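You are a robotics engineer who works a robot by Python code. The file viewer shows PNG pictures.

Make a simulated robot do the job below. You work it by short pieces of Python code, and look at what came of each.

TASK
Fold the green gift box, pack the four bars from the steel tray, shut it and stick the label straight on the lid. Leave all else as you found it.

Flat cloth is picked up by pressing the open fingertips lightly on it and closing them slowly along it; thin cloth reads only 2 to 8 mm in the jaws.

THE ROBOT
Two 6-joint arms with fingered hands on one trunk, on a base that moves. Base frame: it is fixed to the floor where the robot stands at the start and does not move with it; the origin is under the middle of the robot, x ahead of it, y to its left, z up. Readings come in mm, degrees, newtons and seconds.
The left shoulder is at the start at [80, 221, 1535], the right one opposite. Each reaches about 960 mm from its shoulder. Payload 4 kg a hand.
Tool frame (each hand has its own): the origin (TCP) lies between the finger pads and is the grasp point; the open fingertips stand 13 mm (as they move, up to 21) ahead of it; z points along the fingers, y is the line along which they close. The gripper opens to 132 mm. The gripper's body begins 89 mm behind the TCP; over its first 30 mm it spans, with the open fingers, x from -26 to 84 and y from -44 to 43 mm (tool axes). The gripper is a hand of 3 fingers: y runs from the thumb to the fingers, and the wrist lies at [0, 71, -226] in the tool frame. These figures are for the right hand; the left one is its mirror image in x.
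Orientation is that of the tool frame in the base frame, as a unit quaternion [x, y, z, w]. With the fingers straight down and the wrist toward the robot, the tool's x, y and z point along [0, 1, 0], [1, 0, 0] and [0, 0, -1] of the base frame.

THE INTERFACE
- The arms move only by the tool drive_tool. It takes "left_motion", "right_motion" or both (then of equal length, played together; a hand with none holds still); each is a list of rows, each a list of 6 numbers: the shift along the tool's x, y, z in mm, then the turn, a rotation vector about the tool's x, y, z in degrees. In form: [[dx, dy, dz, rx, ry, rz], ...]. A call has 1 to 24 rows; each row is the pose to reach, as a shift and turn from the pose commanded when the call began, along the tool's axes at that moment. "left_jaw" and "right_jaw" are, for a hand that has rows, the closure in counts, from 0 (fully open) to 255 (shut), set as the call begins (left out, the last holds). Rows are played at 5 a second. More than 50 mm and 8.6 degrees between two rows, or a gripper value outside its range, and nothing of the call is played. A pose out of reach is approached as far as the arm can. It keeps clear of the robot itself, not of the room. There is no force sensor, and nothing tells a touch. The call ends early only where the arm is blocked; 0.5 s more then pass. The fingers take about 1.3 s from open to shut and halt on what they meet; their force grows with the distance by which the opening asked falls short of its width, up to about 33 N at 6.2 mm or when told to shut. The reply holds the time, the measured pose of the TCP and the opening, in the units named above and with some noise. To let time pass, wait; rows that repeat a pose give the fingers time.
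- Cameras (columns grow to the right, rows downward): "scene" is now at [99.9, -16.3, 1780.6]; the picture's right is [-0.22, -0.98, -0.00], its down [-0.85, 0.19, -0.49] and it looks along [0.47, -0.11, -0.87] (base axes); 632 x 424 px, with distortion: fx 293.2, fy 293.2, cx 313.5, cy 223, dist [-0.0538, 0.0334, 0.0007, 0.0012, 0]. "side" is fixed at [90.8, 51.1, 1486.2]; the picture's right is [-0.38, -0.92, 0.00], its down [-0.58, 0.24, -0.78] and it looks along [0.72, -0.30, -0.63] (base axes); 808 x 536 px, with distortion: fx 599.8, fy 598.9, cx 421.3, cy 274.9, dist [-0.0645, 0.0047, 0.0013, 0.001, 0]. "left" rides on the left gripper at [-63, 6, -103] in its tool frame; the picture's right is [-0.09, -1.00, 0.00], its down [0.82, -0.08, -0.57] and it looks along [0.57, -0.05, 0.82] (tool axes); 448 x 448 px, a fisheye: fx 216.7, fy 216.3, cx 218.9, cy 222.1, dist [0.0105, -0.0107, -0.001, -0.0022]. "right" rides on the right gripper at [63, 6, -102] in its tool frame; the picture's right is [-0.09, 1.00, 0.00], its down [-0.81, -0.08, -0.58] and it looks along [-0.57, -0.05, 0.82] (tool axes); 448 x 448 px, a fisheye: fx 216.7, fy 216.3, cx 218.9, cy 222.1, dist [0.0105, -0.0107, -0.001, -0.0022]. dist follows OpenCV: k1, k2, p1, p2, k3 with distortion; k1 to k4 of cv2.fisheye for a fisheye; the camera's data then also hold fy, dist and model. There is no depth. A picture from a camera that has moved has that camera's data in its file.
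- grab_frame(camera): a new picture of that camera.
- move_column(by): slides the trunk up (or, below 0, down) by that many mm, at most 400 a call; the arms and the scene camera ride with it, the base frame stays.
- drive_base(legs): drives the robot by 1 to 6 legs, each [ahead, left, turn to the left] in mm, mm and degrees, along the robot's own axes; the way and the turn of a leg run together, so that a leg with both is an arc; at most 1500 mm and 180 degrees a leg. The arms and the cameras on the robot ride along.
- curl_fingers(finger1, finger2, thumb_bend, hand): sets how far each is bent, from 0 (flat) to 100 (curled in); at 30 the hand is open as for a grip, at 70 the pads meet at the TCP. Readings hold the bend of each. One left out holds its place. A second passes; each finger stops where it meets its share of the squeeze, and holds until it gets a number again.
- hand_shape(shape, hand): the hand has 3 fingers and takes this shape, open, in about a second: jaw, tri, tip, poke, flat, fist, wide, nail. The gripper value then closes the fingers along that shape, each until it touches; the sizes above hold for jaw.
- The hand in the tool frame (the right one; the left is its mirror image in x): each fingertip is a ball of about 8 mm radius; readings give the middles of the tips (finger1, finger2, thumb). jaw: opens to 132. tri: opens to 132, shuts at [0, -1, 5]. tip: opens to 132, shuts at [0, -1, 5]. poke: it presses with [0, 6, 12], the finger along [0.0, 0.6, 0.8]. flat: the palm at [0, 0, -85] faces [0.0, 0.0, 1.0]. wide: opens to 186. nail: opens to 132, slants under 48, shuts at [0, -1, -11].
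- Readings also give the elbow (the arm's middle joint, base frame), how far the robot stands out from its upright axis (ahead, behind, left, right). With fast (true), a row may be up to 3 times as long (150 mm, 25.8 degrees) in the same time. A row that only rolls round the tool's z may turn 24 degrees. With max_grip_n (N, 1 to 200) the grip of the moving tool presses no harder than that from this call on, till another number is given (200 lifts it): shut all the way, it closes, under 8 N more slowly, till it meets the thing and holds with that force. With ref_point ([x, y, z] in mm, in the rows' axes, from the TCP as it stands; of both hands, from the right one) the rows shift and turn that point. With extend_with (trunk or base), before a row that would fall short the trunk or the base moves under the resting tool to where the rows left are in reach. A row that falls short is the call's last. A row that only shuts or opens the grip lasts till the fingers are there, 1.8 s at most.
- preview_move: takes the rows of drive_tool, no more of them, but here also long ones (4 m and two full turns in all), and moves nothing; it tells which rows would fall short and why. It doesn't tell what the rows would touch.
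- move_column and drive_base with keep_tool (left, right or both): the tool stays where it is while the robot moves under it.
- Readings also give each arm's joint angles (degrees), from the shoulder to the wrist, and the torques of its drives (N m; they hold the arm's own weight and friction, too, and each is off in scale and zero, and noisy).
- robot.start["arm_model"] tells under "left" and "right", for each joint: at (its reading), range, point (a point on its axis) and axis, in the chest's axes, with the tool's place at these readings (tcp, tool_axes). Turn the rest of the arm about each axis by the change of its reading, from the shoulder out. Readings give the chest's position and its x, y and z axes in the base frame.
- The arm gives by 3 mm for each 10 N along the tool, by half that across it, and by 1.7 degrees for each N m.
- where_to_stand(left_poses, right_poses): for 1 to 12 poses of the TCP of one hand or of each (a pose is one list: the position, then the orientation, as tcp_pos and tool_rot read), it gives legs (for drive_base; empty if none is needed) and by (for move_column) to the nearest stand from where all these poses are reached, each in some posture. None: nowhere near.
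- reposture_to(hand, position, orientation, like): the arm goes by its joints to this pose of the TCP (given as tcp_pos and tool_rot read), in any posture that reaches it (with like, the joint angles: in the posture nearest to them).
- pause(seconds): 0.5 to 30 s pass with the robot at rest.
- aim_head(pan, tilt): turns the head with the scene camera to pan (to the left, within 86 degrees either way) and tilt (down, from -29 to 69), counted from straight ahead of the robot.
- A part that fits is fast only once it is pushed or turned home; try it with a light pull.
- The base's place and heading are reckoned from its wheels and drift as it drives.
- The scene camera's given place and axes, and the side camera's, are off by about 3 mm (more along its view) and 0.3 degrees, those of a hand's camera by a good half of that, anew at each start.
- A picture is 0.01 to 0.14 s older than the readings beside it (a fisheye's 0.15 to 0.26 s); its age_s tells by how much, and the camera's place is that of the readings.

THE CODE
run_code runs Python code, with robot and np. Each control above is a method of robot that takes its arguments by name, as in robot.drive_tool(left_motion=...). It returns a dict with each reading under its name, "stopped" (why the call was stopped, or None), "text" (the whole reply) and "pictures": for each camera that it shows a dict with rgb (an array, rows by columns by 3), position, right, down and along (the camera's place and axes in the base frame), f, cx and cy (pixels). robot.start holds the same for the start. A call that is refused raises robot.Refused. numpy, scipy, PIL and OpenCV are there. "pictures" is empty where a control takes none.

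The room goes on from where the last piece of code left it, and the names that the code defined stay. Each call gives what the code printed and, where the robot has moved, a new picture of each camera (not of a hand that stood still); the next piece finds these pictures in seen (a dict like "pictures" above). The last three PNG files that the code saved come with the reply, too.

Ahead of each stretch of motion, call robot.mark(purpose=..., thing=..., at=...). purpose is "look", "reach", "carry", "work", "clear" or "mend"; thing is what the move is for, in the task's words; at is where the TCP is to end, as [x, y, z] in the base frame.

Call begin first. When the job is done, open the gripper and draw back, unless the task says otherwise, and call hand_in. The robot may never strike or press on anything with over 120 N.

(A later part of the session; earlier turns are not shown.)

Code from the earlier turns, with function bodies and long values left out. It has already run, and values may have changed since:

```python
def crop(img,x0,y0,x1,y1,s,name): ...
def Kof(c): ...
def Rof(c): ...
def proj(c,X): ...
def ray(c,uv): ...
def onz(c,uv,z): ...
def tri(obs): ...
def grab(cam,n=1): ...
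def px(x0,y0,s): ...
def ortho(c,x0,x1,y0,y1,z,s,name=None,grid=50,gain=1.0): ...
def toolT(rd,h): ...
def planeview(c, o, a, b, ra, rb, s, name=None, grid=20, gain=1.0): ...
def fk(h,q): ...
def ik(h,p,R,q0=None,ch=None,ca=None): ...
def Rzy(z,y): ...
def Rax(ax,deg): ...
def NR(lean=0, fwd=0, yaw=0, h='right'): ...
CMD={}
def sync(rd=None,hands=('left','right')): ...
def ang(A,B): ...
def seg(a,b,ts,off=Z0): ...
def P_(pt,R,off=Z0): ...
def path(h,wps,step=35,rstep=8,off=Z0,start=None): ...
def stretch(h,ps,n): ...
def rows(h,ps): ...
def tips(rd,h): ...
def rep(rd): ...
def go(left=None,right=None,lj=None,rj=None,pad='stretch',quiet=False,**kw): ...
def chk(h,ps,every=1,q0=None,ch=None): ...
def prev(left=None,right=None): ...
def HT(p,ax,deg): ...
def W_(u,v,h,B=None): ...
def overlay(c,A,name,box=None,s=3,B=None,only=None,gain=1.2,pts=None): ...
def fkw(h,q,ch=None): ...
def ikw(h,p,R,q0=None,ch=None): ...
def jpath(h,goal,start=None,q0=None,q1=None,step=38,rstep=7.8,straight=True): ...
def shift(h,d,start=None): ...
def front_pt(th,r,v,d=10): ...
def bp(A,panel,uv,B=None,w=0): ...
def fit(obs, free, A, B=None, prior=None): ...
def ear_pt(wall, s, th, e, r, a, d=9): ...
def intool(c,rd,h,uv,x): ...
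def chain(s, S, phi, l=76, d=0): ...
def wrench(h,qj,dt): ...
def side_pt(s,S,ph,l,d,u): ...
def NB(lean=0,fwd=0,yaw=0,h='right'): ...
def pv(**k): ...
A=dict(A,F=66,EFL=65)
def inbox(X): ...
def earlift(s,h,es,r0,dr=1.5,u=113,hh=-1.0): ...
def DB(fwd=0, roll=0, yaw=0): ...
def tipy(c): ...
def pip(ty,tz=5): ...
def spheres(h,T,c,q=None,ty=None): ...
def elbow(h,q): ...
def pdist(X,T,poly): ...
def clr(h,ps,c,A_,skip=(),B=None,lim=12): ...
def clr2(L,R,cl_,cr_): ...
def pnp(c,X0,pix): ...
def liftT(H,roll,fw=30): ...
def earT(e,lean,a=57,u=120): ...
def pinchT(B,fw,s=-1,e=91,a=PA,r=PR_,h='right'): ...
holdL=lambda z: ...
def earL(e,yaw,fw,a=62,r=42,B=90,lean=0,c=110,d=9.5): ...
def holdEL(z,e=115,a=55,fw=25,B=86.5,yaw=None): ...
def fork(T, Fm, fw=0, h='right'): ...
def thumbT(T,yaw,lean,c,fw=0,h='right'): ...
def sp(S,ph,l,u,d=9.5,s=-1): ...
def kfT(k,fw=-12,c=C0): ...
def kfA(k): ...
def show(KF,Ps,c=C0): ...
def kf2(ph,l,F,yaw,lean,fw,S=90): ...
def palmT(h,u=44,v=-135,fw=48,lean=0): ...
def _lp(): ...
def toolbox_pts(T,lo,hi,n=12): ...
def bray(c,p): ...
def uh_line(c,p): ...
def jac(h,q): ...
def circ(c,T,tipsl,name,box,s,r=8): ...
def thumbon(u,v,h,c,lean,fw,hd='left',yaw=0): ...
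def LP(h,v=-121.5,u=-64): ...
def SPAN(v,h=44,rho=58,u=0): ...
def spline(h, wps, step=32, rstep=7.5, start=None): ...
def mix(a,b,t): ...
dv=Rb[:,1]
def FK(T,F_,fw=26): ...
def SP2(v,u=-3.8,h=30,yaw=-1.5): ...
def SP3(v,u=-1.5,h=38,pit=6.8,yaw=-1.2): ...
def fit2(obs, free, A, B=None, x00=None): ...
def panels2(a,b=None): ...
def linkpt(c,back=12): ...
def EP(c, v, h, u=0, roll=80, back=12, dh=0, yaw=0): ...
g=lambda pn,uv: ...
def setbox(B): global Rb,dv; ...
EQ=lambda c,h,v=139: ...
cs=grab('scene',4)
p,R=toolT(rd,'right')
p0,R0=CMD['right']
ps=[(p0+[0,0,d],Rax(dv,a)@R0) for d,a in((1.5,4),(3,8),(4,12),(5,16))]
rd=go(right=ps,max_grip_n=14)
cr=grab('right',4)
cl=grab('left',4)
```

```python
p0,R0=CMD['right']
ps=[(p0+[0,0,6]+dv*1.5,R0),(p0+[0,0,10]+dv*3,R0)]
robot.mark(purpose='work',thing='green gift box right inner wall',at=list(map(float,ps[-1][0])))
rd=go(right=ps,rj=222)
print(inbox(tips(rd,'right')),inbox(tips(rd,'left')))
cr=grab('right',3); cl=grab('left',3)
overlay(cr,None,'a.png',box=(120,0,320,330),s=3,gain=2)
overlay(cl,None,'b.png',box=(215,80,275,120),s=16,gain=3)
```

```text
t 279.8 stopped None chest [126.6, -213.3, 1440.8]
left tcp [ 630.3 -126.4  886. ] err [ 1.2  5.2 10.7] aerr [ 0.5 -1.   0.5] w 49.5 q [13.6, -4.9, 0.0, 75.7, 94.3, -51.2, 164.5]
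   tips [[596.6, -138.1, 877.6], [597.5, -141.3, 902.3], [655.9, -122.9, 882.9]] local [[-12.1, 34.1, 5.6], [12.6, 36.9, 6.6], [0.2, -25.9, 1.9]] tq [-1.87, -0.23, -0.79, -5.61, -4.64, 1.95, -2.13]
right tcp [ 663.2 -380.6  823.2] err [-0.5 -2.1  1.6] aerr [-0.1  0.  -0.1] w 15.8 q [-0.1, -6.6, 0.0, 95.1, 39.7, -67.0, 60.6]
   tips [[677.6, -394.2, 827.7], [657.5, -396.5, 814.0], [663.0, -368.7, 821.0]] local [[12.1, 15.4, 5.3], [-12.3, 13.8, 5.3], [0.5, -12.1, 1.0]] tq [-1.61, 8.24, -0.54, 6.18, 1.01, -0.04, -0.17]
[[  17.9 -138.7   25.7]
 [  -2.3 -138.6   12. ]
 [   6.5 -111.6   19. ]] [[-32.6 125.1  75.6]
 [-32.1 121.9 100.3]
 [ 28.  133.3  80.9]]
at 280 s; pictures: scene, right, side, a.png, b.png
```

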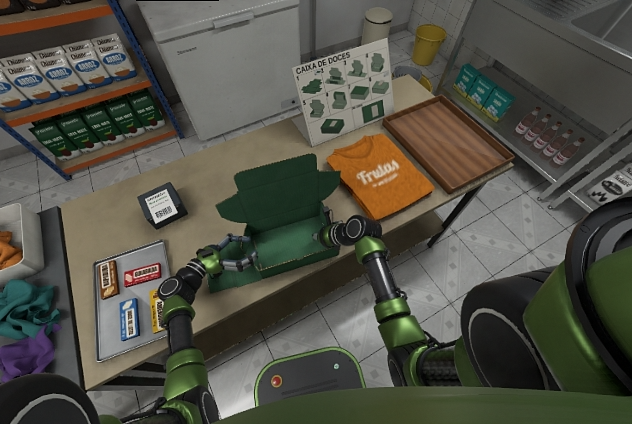

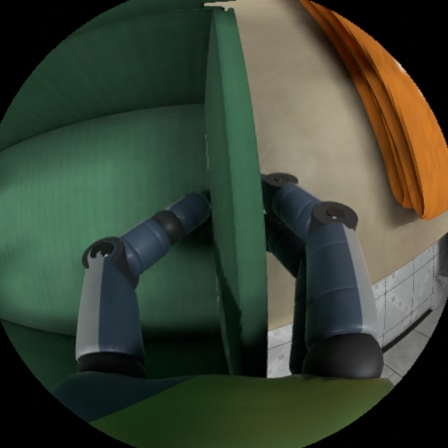

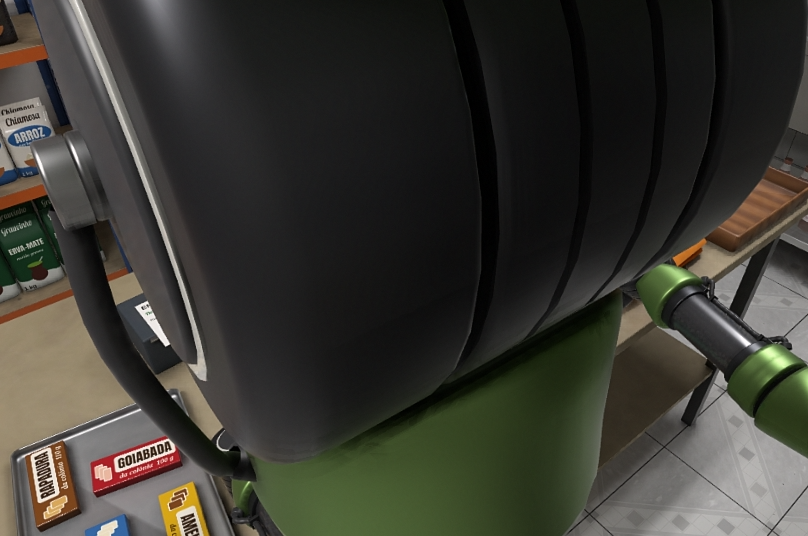

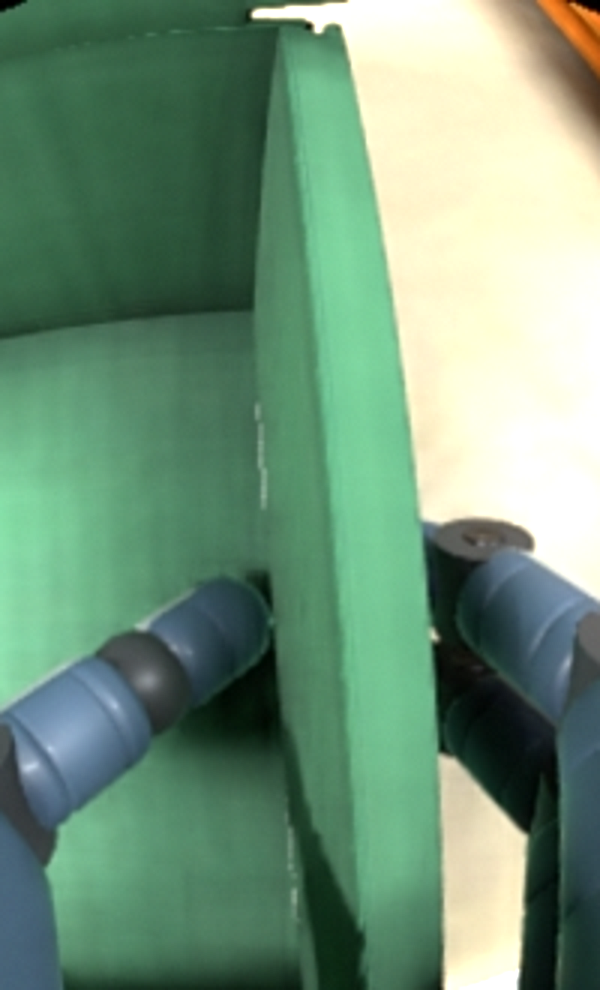

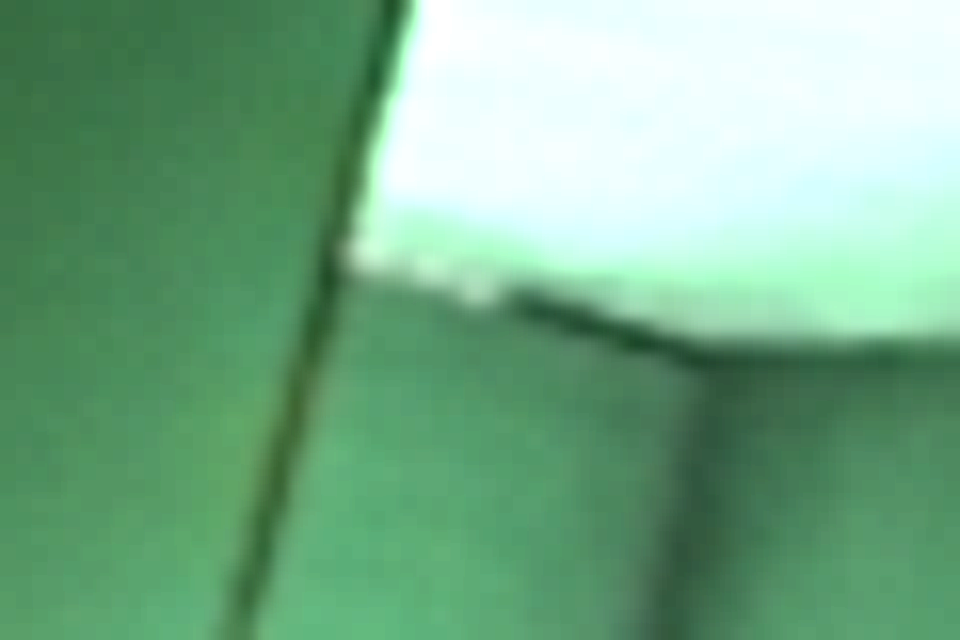

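```python
def ridge_gap(hd,T,c,v,h):
    # distance from the thumb's links to the line along u through (v,h); also the normal's tilt and place
    S,N=spheres(hd,T,c); S=S[[i for i,n in enumerate(N) if n.startswith('th')]]; X=inbox(S[:,:3]); best=(1e9,)
    for i in range(len(S)-1):
        for t in np.linspace(0,1,11):
            p=X[i]*(1-t)+X[i+1]*t; r=S[i,3]*(1-t)+S[i+1,3]*t; d=p[1:]-[v,h]; g_=np.linalg.norm(d)-r
            if g_<best[0]: best=(round(g_,1),round(i+t,1),round(np.degrees(np.arctan2(d[0],d[1]))),round(p[0]))
    return best
for lam in (34,38,42):
  for f in (26,33):
    for h in (32,38,44):
        R=NB(lam,f); c=(74.5-25/np.cos(np.radians(lam))/2)*255/66
        T=P_(W_(14,-124.7,h),R,[0,0,4.6]); S,N=spheres('right',T,c); X=dict(zip(N,inbox(S[:,:3])))
        print(lam,f,h,round(c),ridge_gap('right',T,c,-120.3,83.3),'pip',X['th4'].round(0),'th',X['th0'].round(0),'f2',X['f20'].round(0),X['f24'].round(0),ikw('right',*T)[0].round(0) if h==38 else '')
```

```text
34 26 32 230 (np.float64(-3.9), np.float64(4.4), 43, -14) pip [ -12. -109.   85.] th [  11. -112.   39.] f2 [   7. -137.   19.] [  -0. -185.   34.] 
34 26 38 230 (np.float64(-0.0), np.float64(3.5), 81, -9) pip [ -12. -109.   91.] th [  11. -112.   45.] f2 [   7. -137.   25.] [  -0. -185.   40.] [  18.   13.    0.   64.   72. -104.   46.]
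34 26 44 230 (np.float64(0.7), np.float64(2.8), 91, -5) pip [ -12. -109.   97.] th [  11. -112.   51.] f2 [   7. -137.   31.] [  -0. -185.   46.] 
34 33 32 230 (np.float64(-6.9), np.float64(4.6), 34, -22) pip [ -18. -109.   81.] th [  10. -112.   39.] f2 [   9. -137.   18.] [  -0. -185.   32.] 
34 33 38 230 (np.float64(-2.2), np.float64(4.4), 34, -21) pip [ -18. -109.   87.] th [  10. -112.   45.] f2 [   9. -137.   24.] [  -0. -185.   38.] [  19.   11.    0.   65.   73. -103.   39.]
34 33 44 230 (np.float64(0.5), np.float64(3.3), 77, -13) pip [ -18. -109.   93.] th [  10. -112.   51.] f2 [   9. -137.   30.] [  -0. -185.   44.] 
38 26 32 227 (np.float64(-5.6), np.float64(4.2), 42, -13) pip [ -12. -113.   86.] th [  10. -112.   40.] f2 [   7. -137.   18.] [   2. -186.   30.] 
38 26 38 227 (np.float64(-2.9), np.float64(3.4), 76, -9) pip [ -12. -113.   92.] th [  10. -112.   46.] f2 [   7. -137.   24.] [   2. -186.   36.] [  19.   16.    0.   58.   73. -106.   44.]
38 26 44 227 (np.float64(-1.9), np.float64(2.7), 91, -5) pip [ -12. -113.   98.] th [  10. -112.   52.] f2 [   7. -137.   30.] [   2. -186.   42.] 
38 33 32 227 (np.float64(-8.8), np.float64(4.4), 26, -21) pip [ -19. -113.   82.] th [   9. -112.   40.] f2 [   9. -137.   17.] [   2. -186.   28.] 
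38 33 38 227 (np.float64(-3.8), np.float64(4.2), 32, -20) pip [ -19. -113.   88.] th [   9. -112.   46.] f2 [   9. -137.   23.] [   2. -186.   34.] [  20.   14.    0.   60.   74. -106.   36.]
38 33 44 227 (np.float64(-2.2), np.float64(3.1), 78, -13) pip [ -19. -113.   94.] th [   9. -112.   52.] f2 [   9. -137.   29.] [   2. -186.   40.] 
42 26 32 223 (np.float64(-7.5), np.float64(3.8), 66, -12) pip [ -13. -117.   87.] th [   9. -112.   42.] f2 [   8. -137.   17.] [   4. -187.   26.] 
42 26 38 223 (np.float64(-5.6), np.float64(3.3), 66, -9) pip [ -13. -117.   93.] th [   9. -112.   48.] f2 [   8. -137.   23.] [   4. -187.   32.] [  20.   19.    0.   51.   75. -109.   40.]
42 26 44 223 (np.float64(-4.3), np.float64(2.7), 78, -6) pip [ -13. -117.   99.] th [   9. -112.   54.] f2 [   8. -137.   29.] [   4. -187.   38.] 
42 33 32 223 (np.float64(-10.1), np.float64(4.2), 10, -21) pip [ -19. -117.   84.] th [   8. -112.   41.] f2 [  10. -137.   16.] [   5. -187.   24.] 
42 33 38 223 (np.float64(-6.7), np.float64(3.5), 77, -16) pip [ -19. -117.   90.] th [   8. -112.   47.] f2 [  10. -137.   22.] [   5. -187.   30.] [  20.   17.    0.   53.   75. -109.   33.]
42 33 44 223 (np.float64(-4.8), np.float64(2.9), 84, -12) pip [ -19. -117.   96.] th [   8. -112.   53.] f2 [  10. -137.   28.] [   5. -187.   36.]
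at 280 s; pictures: none, as the robot has not moved
```

```python
def RP(lam,f,hF,c=222,u=12,vF=-137.5): return P_(W_(u,vF,hF),NB(lam,f),[0,tipy(c),5])
from scipy.optimize import brentq
for lam,f in((14,34),(18,34),(22,34),(26,36),(29,38),(32,40),(32,44),(34,40)):
    out=[]
    for c in(222,232):
        fn=lambda hF: ridge_gap('right',RP(lam,f,hF,c),c,-120.3,84)[0]
        try: hF=brentq(fn,5,45)
        except Exception as e: hF=np.nan
        out.append((c,round(hF,1),ridge_gap('right',RP(lam,f,hF,c),c,-120.3,84) if hF==hF else None))
    print(lam,f,out)
T=RP(32,40,30); print(ikw('right',*T)); clr('right',[T],230,dict(A,F=88,B=88,SR=90,PR=80,IR=100),lim=30)
```

```text
14 34 [(222, 10.9, (np.float64(-0.0), np.float64(6.8), 48, -43)), (232, 14.8, (np.float64(0.0), np.float64(6.5), 49, -40))]
18 34 [(222, 16.5, (np.float64(0.0), np.float64(6.2), 46, -39)), (232, 20.9, (np.float64(-0.0), np.float64(5.8), 54, -35))]
22 34 [(222, 21.6, (np.float64(-0.0), np.float64(5.6), 48, -35)), (232, 26.6, (np.float64(-0.0), np.float64(5.3), 48, -32))]
26 36 [(222, 27.6, (np.float64(0.0), np.float64(5.1), 47, -35)), (232, 32.5, (np.float64(0.0), np.float64(4.8), 48, -31))]
29 38 [(222, 31.9, (np.float64(0.0), np.float64(4.8), 44, -35)), (232, 36.5, (np.float64(-0.0), np.float64(4.6), 39, -32))]
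32 40 [(222, nan, None), (232, nan, None)]
32 44 [(222, nan, None), (232, nan, None)]
34 40 [(222, nan, None), (232, 11.8, (np.float64(-0.0), np.float64(5.2), -145, -40))]
(array([  19.8,    6.9,    0. ,   69.7,   72.9, -101. ,   32. ]), np.float64(2.504219395228728e-13))
right clear {'base': (15.6, 0, 'f20'), 'F': (30.0, 0, 'th6'), 'EFR': (3.4, 0, 'th5'), 'EBR': (1.7, 0, 'f10'), 'SR': (-0.8, 0, 'f10'), 'PR': (-2.8, 0, 'th5'), 'IR': (-2.8, 0, 'th5'), 'table': (17.1, 0, 'f20')}
at 280 s; pictures: none, as the robot has not moved
```

```python
ps=[RP(l,f,h,u=u) for l,f,h,u in((0,34,19,9),(8,34,19,10),(16,34,19.5,11),(22,35,23,12),(27,37.5,30,12),(32,40,37,12))]
print(ang(CMD['right'][1],ps[0][1])); chk('right',ps)
robot.mark(purpose='work',thing='green gift box right inner wall',at=list(map(float,ps[-1][0])))
rd=go(right=ps,quiet=True); print(rd['right_width'],inbox(tips(rd,'right')),toolT(rd,'right')[0]-CMD['right'][0])
rd=go(right=[RP(32,40,36,c=232)],rj=255,max_grip_n=10)
print(inbox(tips(rd,'right')),inbox(tips(rd,'left')))
cr=grab('right',3); cl=grab('left',3)
overlay(cr,None,'a.png',box=(60,10,330,390),s=3,gain=2)
overlay(cl,None,'b.png',box=(215,80,275,120),s=16,gain=3)
```

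```text
7.999999999999998
right 6 rows; worst 0.0 qmin [   4.5   -4.9    0.    71.5   49.1 -101.4   33.3] qmax [ 19.8   6.5   0.   92.2  73.2 -71.5  56.1] end [  19.8    6.5    0.    71.5   73.2 -101.4   33.3]
18.3 [[  20.7 -140.1   43.9]
 [   1.5 -140.    28.8]
 [  -0.6 -113.9   51.2]] [-0.6 -1.3 -0.3]
t 282.6 stopped None chest [126.8, -213.8, 1440.3]
left tcp [ 630.7 -126.4  886.1] err [ 1.6  5.2 10.8] aerr [ 0.4 -1.   0.4] w 50.5 q [13.5, -4.7, 0.0, 75.5, 94.4, -51.3, 164.4]
   tips [[597.0, -138.0, 877.8], [597.8, -141.2, 902.4], [658.3, -122.8, 882.5]] local [[-12.1, 34.1, 5.6], [12.6, 36.9, 6.6], [0.0, -28.0, 2.1]] tq [-1.81, -0.92, -0.56, -6.33, -4.8, 1.74, -2.15]
right tcp [ 662.8 -386.1  846. ] err [-0.3 -0.6 -0.9] aerr [-0.5  0.2 -0.5] w 18.4 q [20.0, 5.5, 0.0, 73.0, 73.0, -101.0, 33.9]
   tips [[681.6, -395.0, 843.6], [663.0, -396.8, 829.2], [657.6, -373.5, 851.4]] local [[12.1, 16.2, 5.5], [-11.5, 15.5, 4.9], [0.6, -14.6, 1.3]] tq [0.16, 12.75, -0.46, 6.01, 1.4, -0.45, -0.53]
[[  21.9 -139.9   41.6]
 [   3.2 -139.6   27.2]
 [   0.5 -115.8   49.4]] [[-32.2 125.1  75.8]
 [-31.8 121.9 100.4]
 [ 30.4 133.2  80.5]]
at 283 s; pictures: scene, right, side, a.png, b.png
```

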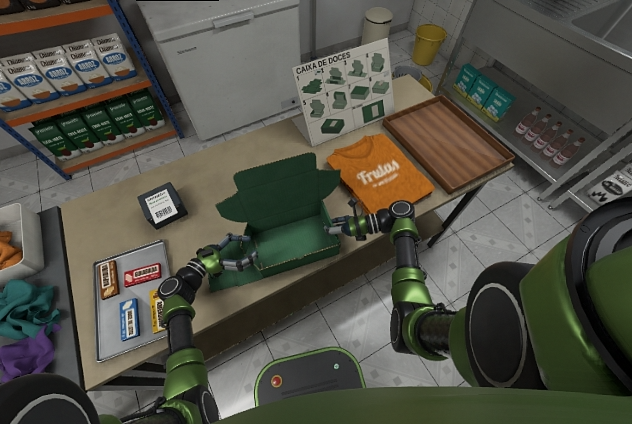

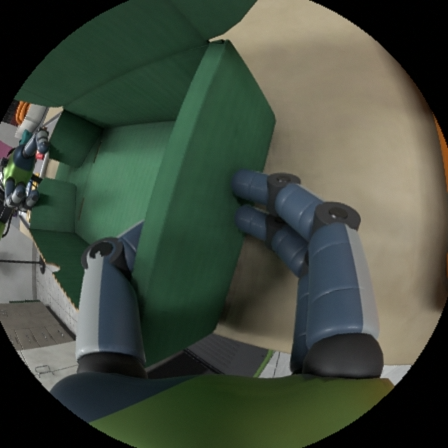

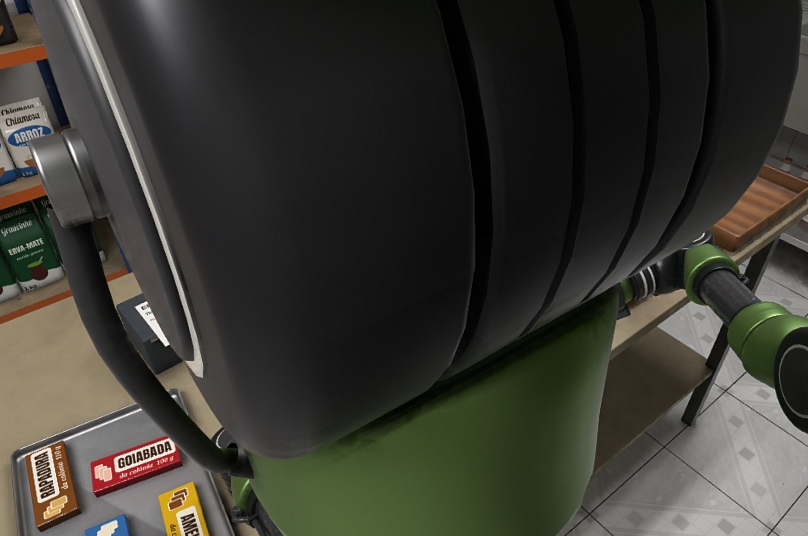

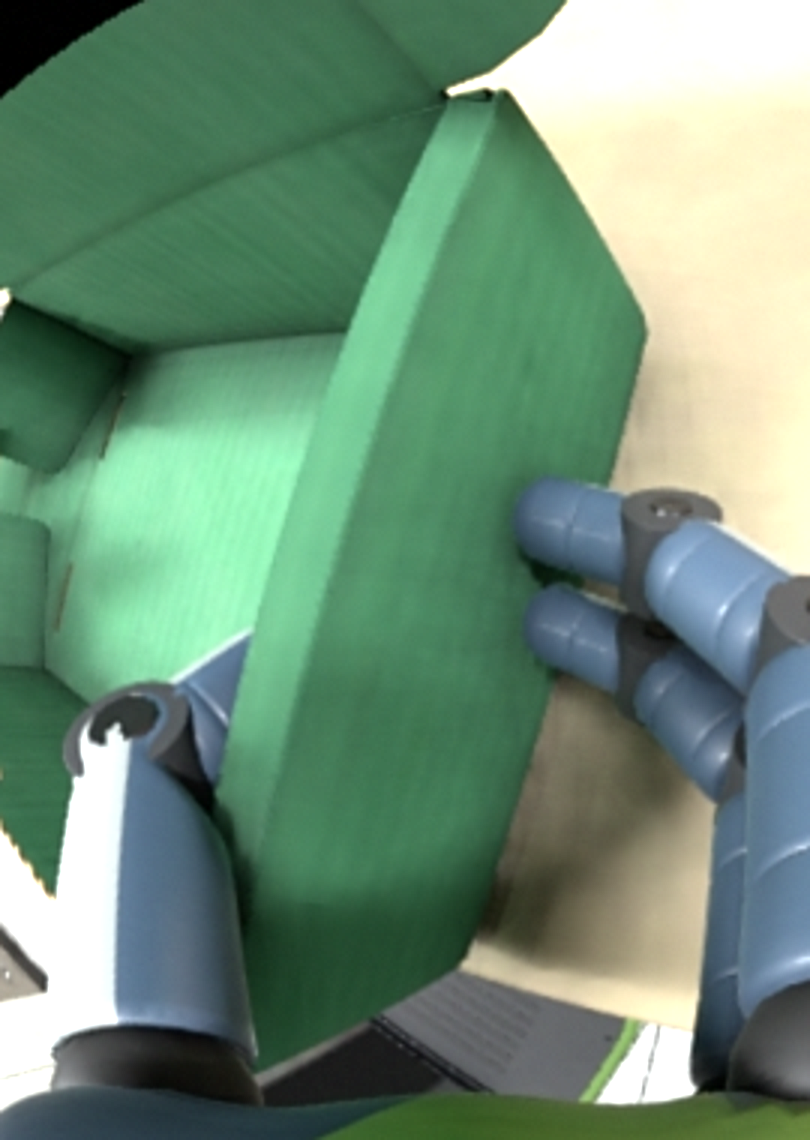

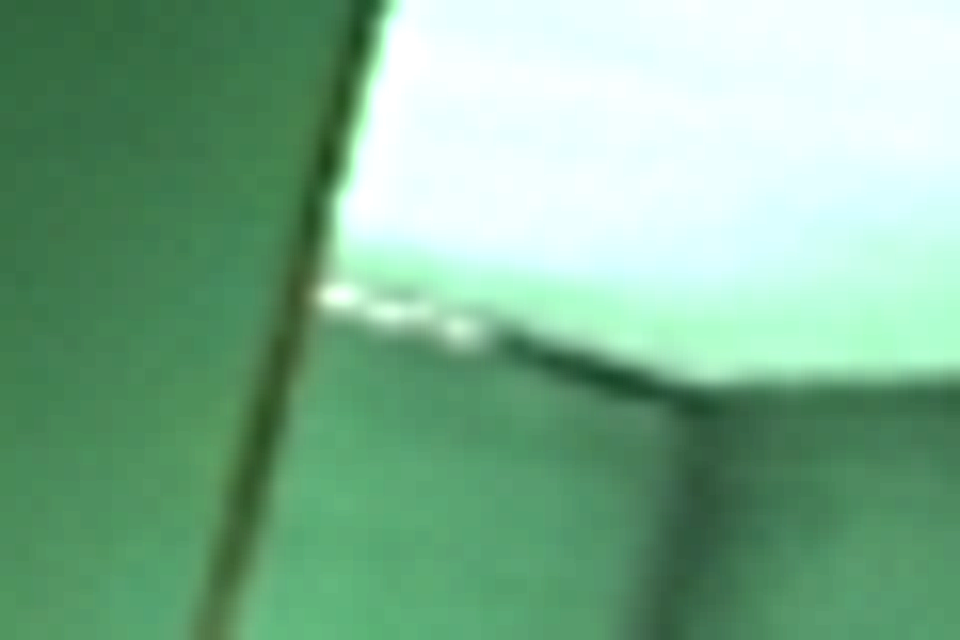

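```python
ps=[shift('right',[0,0,-d]) for d in (6,11,16,20)]
robot.mark(purpose='work',thing='green gift box right inner wall',at=list(map(float,ps[-1][0])))
rd=go(right=ps)
print(inbox(tips(rd,'right')),inbox(tips(rd,'left')))
cr=grab('right',3); cl=grab('left',4)
overlay(cr,None,'a.png',box=(60,10,330,390),s=3,gain=2)
overlay(cl,None,'b.png',box=(215,80,275,120),s=16,gain=3)
overlay(cr,None,'c.png',box=(190,15,260,65),s=14,gain=2)
```

```text
t 283.8 stopped None chest [124.8, -213.8, 1440.6]
left tcp [ 630.4 -126.7  886. ] err [ 1.3  4.9 10.7] aerr [ 0.2 -1.   0.2] w 51.7 q [13.5, -4.4, 0.0, 75.0, 94.4, -51.3, 164.3]
   tips [[596.7, -138.3, 877.7], [597.5, -141.3, 902.4], [658.7, -122.7, 882.0]] local [[-12.1, 34.1, 5.6], [12.6, 36.9, 6.6], [-0.3, -28.8, 1.8]] tq [-1.18, -1.14, -0.75, -5.49, -4.69, 1.6, -2.07]
right tcp [ 663.4 -388.1  837.6] err [ 0.3 -2.6 10.7] aerr [-0.4  0.2 -1. ] w 20.0 q [20.2, 6.6, 0.0, 69.8, 72.6, -100.4, 31.9]
   tips [[680.4, -397.1, 837.8], [662.4, -398.2, 821.1], [658.1, -375.1, 842.6]] local [[12.4, 14.4, 3.0], [-12.1, 14.4, 4.5], [0.2, -14.8, 1.6]] tq [-0.32, 3.31, -0.71, -1.31, -3.36, 0.41, 0.54]
[[  20.4 -141.9   35.8]
 [   2.4 -140.9   19.1]
 [   0.8 -117.5   40.6]] [[-32.6 124.9  75.7]
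 [-32.1 121.8 100.4]
 [ 30.8 133.2  80. ]]
at 284 s; pictures: scene, right, side, a.png, b.png, c.png
```

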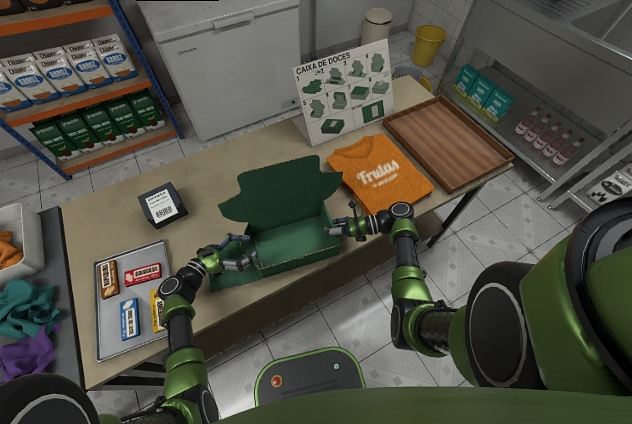

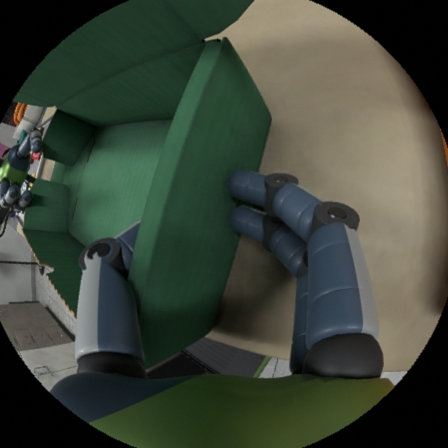

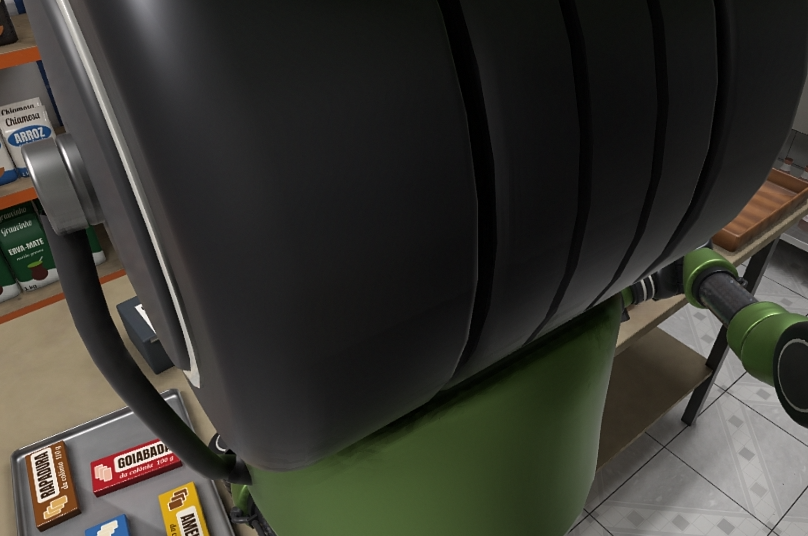

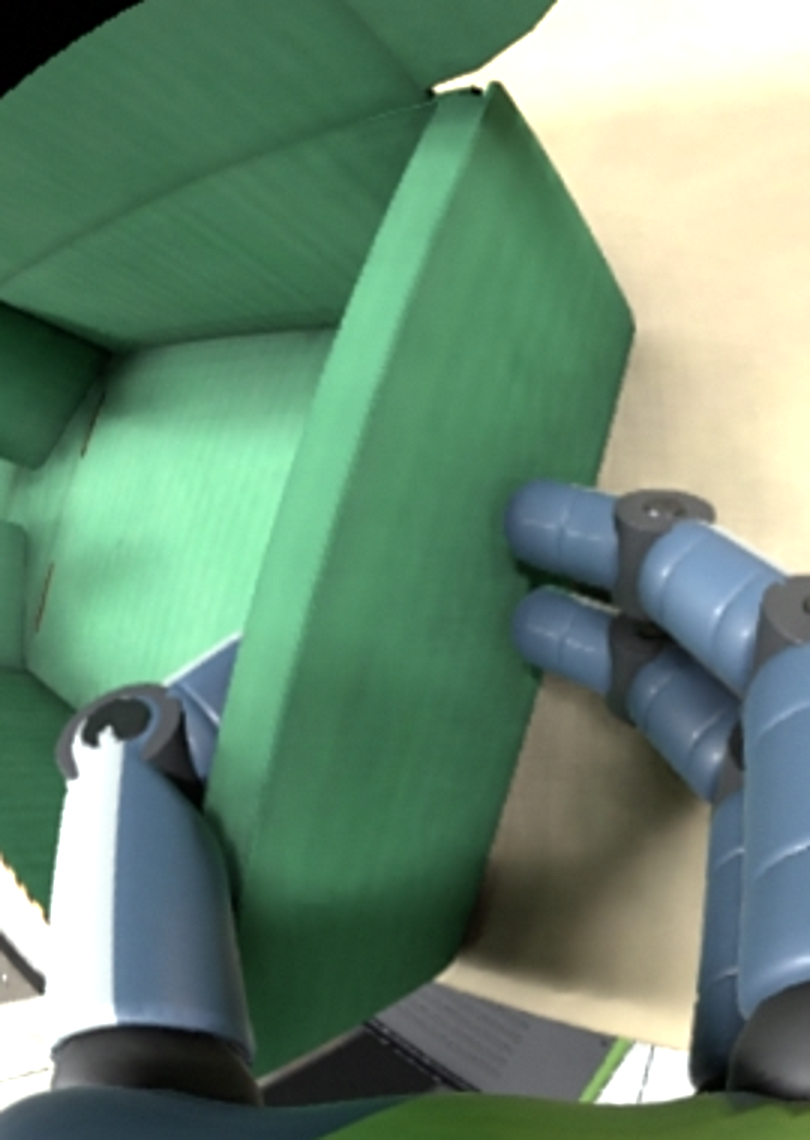

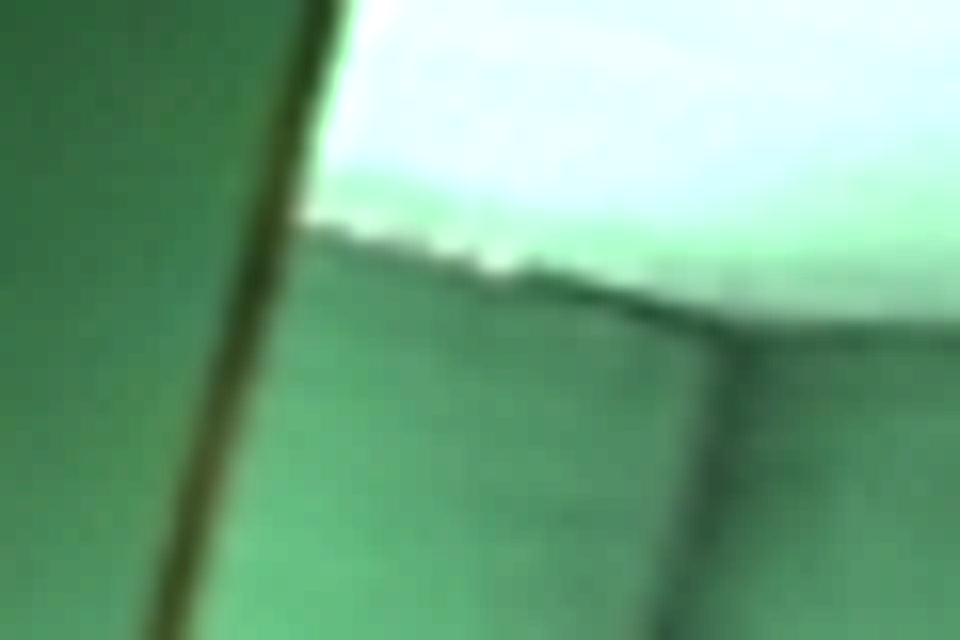

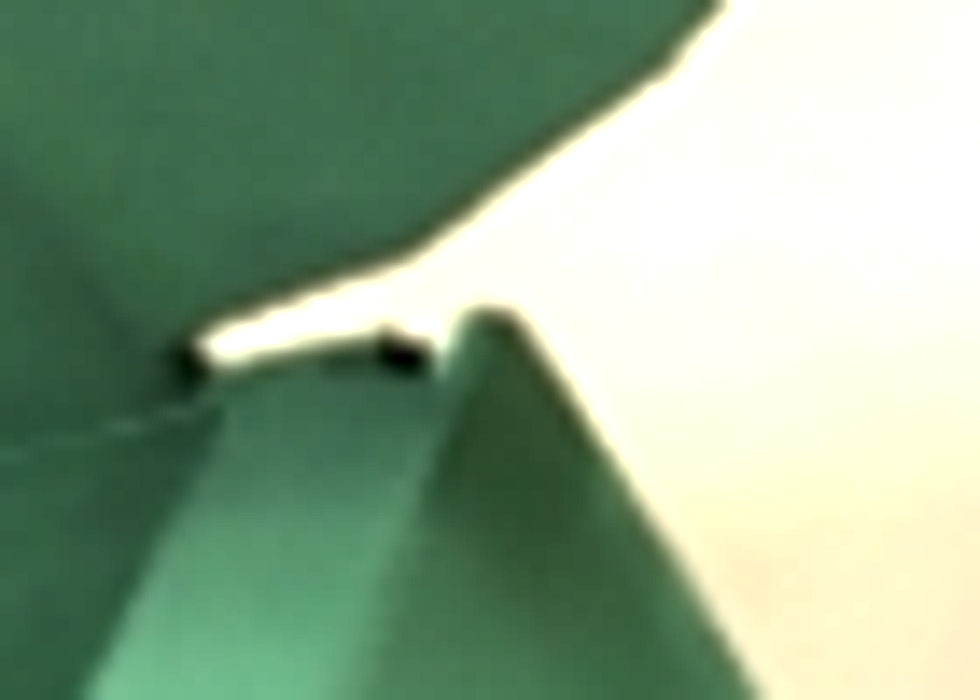

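```python
ps=[shift('right',[0,0,-d]) for d in (4,8,12)]
robot.mark(purpose='work',thing='green gift box right inner wall',at=list(map(float,ps[-1][0])))
rd=go(right=ps,max_grip_n=22)
print(inbox(tips(rd,'right')),inbox(tips(rd,'left')))
print([l for l in rd['text'].split('\n') if not l.startswith(('left_','right_'))][:3])
cr=grab('right',3); cl=grab('left',4)
overlay(cl,None,'b.png',box=(215,80,275,120),s=16,gain=3)
overlay(cr,None,'c.png',box=(190,15,260,65),s=14,gain=2)
```

```text
t 285.1 stopped None chest [121.4, -211.9, 1440.8]
left tcp [ 629.4 -125.8  887.1] err [ 0.3  5.8 11.8] aerr [ 0.1 -0.8  0.2] w 52.5 q [13.4, -4.1, 0.0, 74.5, 94.5, -51.4, 164.3]
   tips [[595.6, -137.3, 878.9], [596.6, -140.4, 903.6], [659.7, -122.7, 883.7]] local [[-12.1, 34.1, 5.6], [12.6, 36.9, 6.6], [0.7, -30.5, 3.0]] tq [-1.39, -1.8, -0.6, -4.4, -4.56, 1.5, -1.99]
right tcp [ 664.3 -390.3  834.4] err [ 1.2 -4.8 19.5] aerr [-1.1  0.4 -1.9] w 20.9 q [20.1, 6.7, 0.0, 69.4, 72.2, -99.2, 32.0]
   tips [[679.4, -398.0, 834.4], [660.8, -399.8, 819.8], [658.4, -377.5, 839.2]] local [[11.0, 12.5, 3.2], [-12.7, 12.1, 2.6], [-0.5, -14.8, 1.1]] tq [0.51, -5.66, -0.47, -8.66, -8.03, 1.98, 1.33]
[[  19.3 -142.6   32.4]
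 [   0.6 -142.3   17.8]
 [   0.8 -119.9   37.2]] [[-33.5 126.   76.9]
 [-33.  122.9 101.6]
 [ 31.8 133.1  81.7]]
['clock: 285.1', "right joints allow a turn about the tool's z of: [120.0, -210.0]", 'trunk travel left (down, up): [-693.0, 147.0]']
at 286 s; pictures: scene, side, b.png, c.png
```

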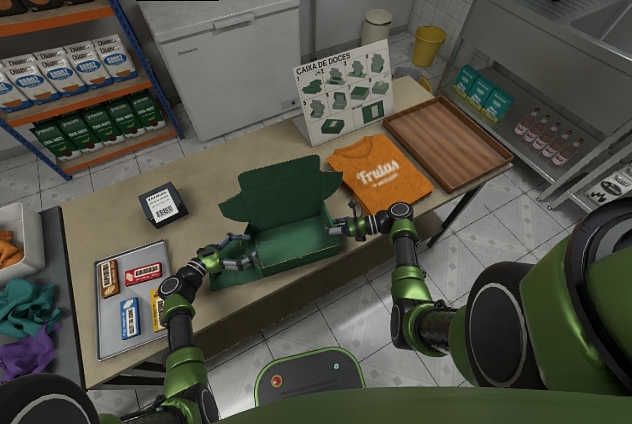

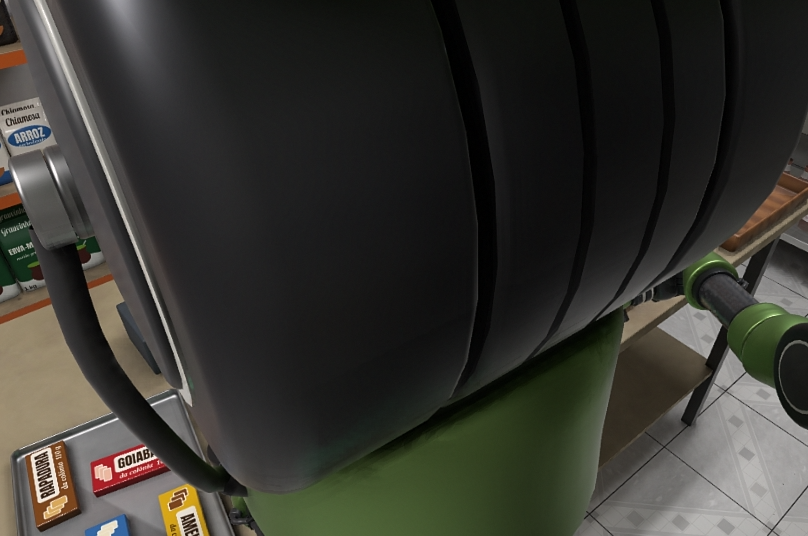

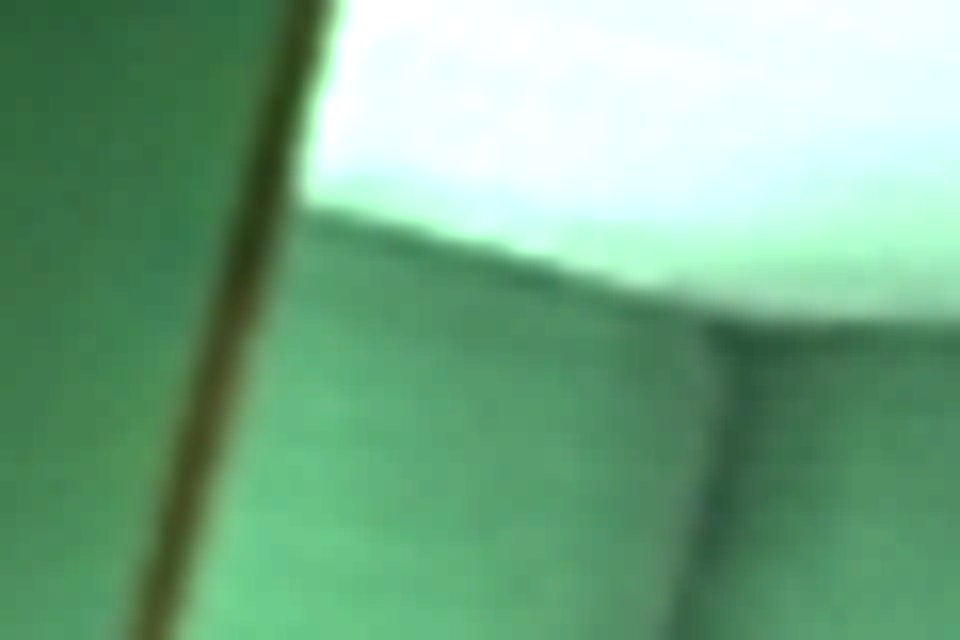

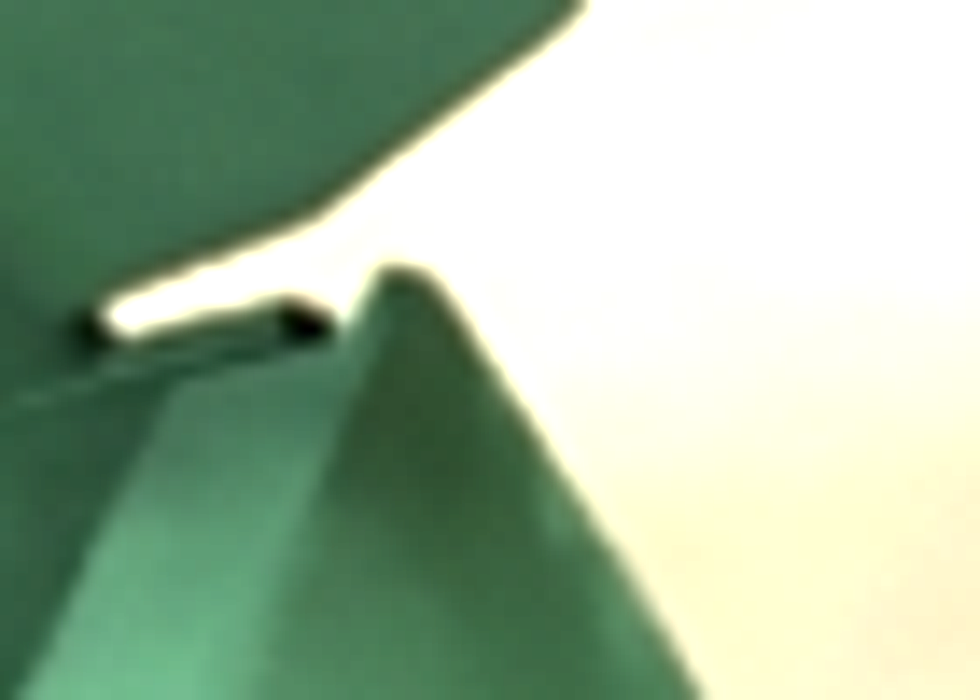

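```python
ps=[shift('right',[0,0,d]) for d in (10,19)]
robot.mark(purpose='clear',thing='green gift box right inner wall',at=list(map(float,ps[-1][0])))
rd=go(right=ps,quiet=True)
rd=go(right=[shift('right',np.array([0,0,3])-dv*2),shift('right',np.array([0,0,8])-dv*3)],rj=170)
print(inbox(tips(rd,'right')),inbox(tips(rd,'left')))
cr=grab('right',3); cl=grab('left',4)
overlay(cl,None,'b.png',box=(215,80,275,160),s=12,gain=3)
overlay(cr,None,'c.png',box=(20,10,330,390),s=3,gain=2)
```

```text
t 288.0 stopped None chest [127.4, -213.8, 1441.1]
left tcp [ 631.7 -126.2  885.6] err [ 2.6  5.4 10.3] aerr [ 0.2 -0.6  0.5] w 51.9 q [13.6, -4.6, 0.0, 75.4, 94.2, -51.2, 164.7]
   tips [[595.8, -137.2, 878.7], [599.0, -141.0, 902.2], [659.7, -122.0, 881.9]] local [[-11.3, 36.2, 4.4], [12.6, 36.9, 6.6], [0.1, -28.5, 1.7]] tq [-2.12, -0.6, -0.59, -5.13, -4.62, 1.62, -2.15]
right tcp [ 661.9 -391.2  841.9] err [-1.5 -2.7 -0. ] aerr [ 0.3 -0.1 -0. ] w 44.3 q [20.7, 6.7, 0.0, 70.2, 73.0, -102.0, 31.9]
   tips [[686.3, -411.6, 834.0], [667.0, -412.1, 819.2], [650.6, -363.9, 852.6]] local [[11.7, 30.2, 4.7], [-12.6, 28.3, 4.7], [0.6, -31.2, 3.9]] tq [-0.69, 12.17, -0.63, 5.05, 0.91, -0.25, -0.24]
[[  24.5 -157.    32. ]
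 [   5.3 -155.3   17.2]
 [  -5.4 -105.4   50.6]] [[-33.3 126.1  76.7]
 [-30.6 122.  100.2]
 [ 31.9 133.7  79.9]]
at 288 s; pictures: scene, right, side, b.png, c.png
```

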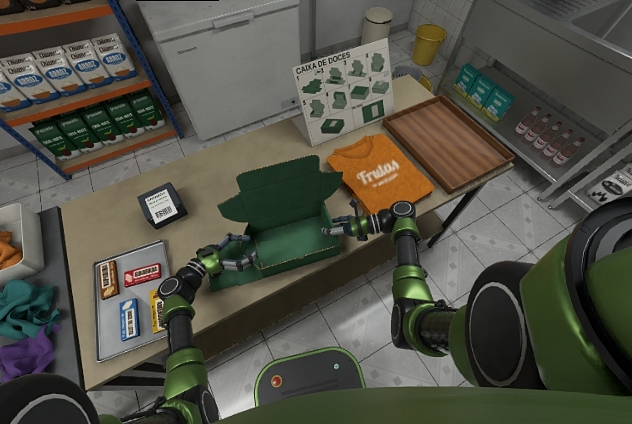

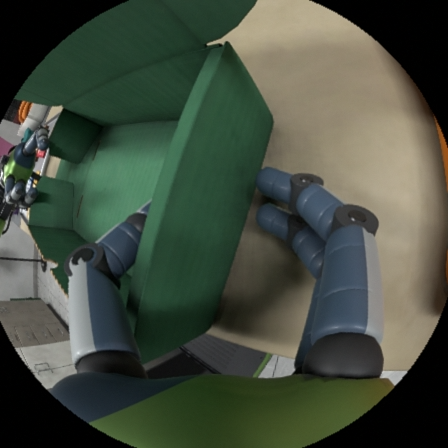

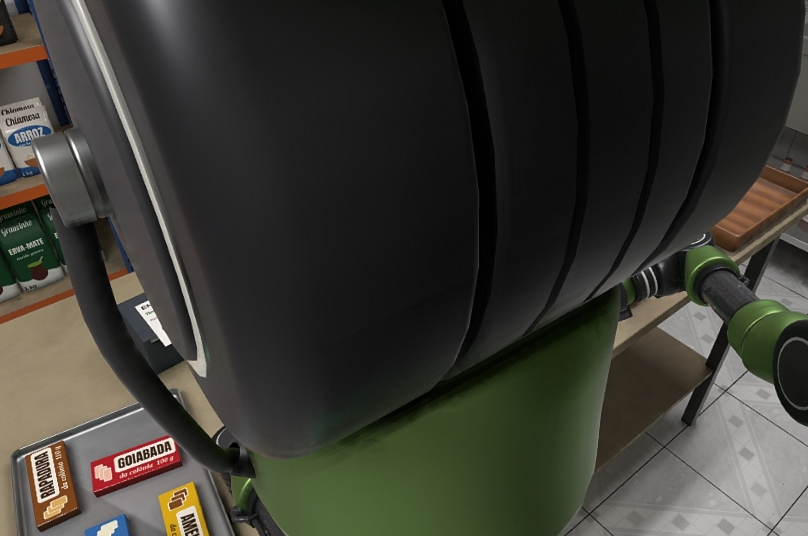

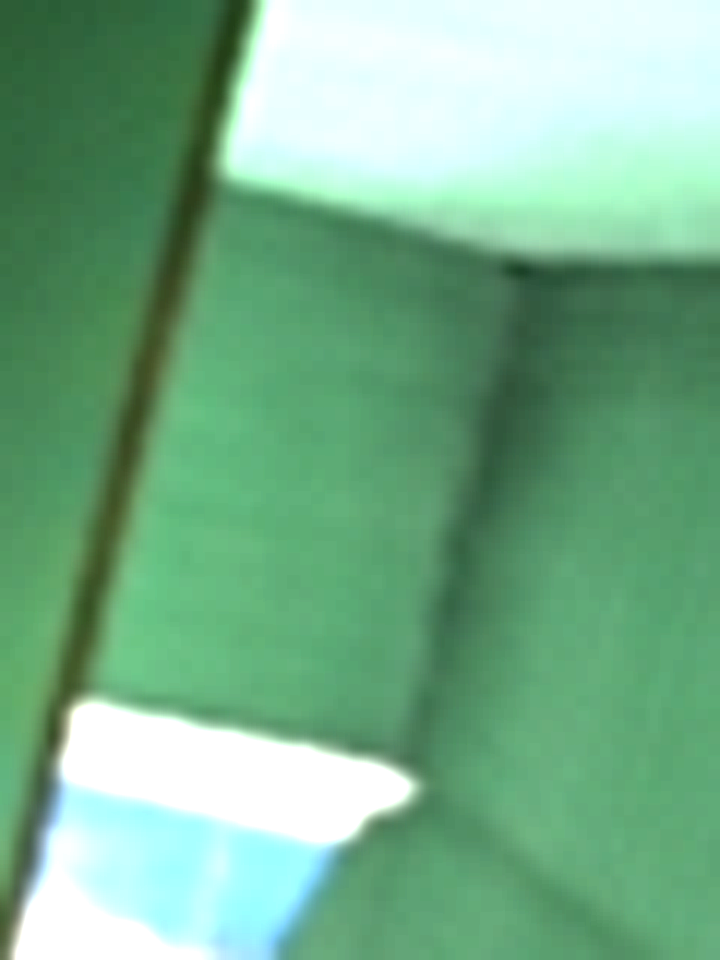

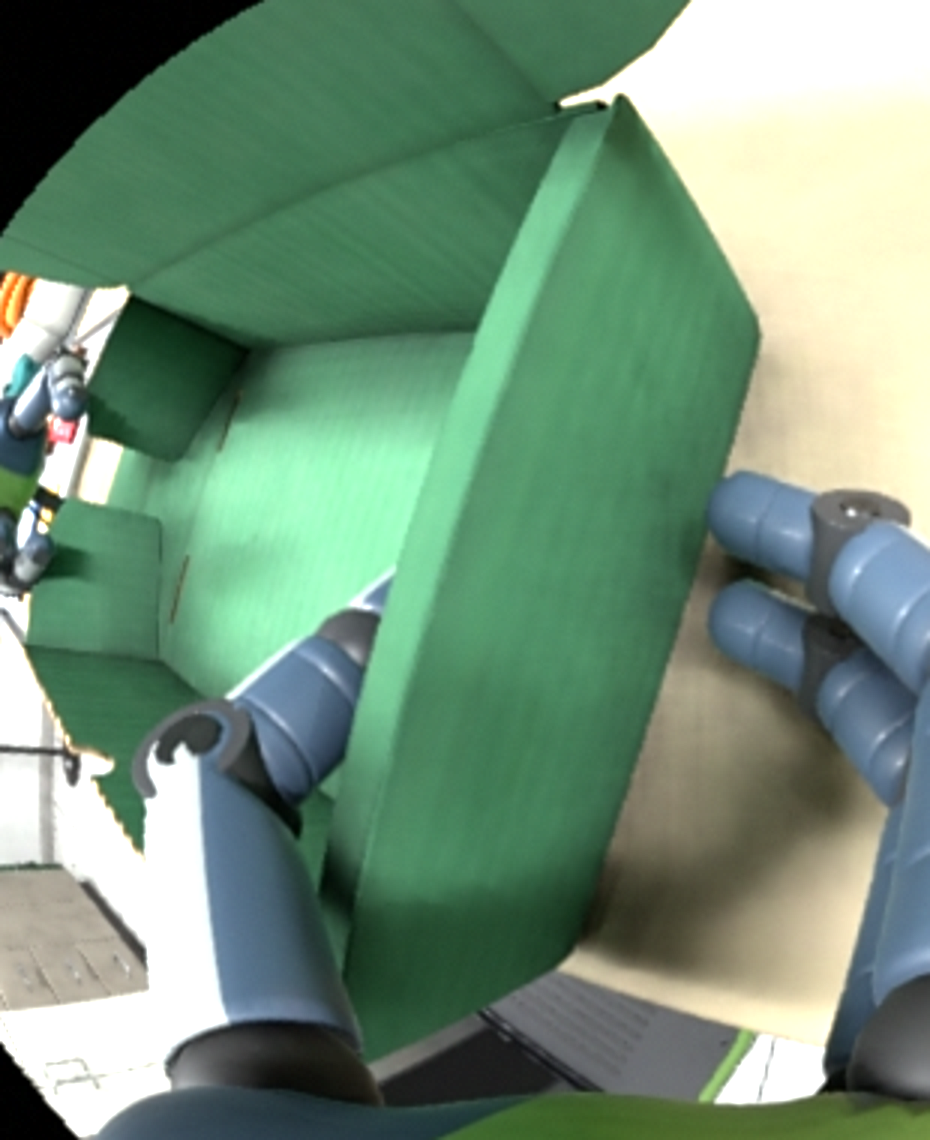

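```python
A.update(SR=90,PR=90,IR=90,F=87,B=87,EFL=80,EBL=70)
pr=px(20,10,3)
obs=[(cr,'SR',(82.5,-208.5),pr(620,97)),(cr,'SR',(82.5,-127.5),pr(760,335)),(cr,'SR',(-82.5,-127.5),pr(572,955)),
(cr,'B',(160,125),pr(132,292)),(cr,'base',(80,124),pr(247,348)),(cr,'B',(160,-125),pr(600,103)),(cr,'F',(-160,125),pr(27,650)),(cr,'base',(-80,124),pr(160,660)),
(cr,'base',(61,121.5),pr(238,392)),(cr,'base',(27,121.5),pr(222,450)),(cr,'base',(-27,121.5),pr(188,556)),(cr,'base',(-61,121.5),pr(172,622))]
A1,B1=fit2(obs,['x','y','yaw','F','B'],A)
overlay(cr,A1,'a.png',box=(20,10,330,390),s=3,gain=2,B=B1)
cs=grab('scene',3)
for q in[(163,240),(95,262),(97,362),(180,338)]: X=onz(cs,q,818); print(q,X,inbox(X))
overlay(cs,A1,'b.png',box=(70,130,400,400),s=3,B=B1)
```

```text
{'x': 648.0, 'y': -261.5, 'yaw': 5.5, 'F': 87.6, 'B': 88.1} rms 1.95 max 6.1
(163, 240) [747.6 164.1 818. ] [[152.5 407.6  16. ]]
(95, 262) [716.7 380.5 818. ] [[147.1 626.2  16. ]]
(97, 362) [407.1 335.8 818. ] [[-165.6  617.9   16. ]]
(180, 338) [420.  111.7 818. ] [[-179.   393.8   16. ]]
at 288 s; pictures: a.png, b.png
```

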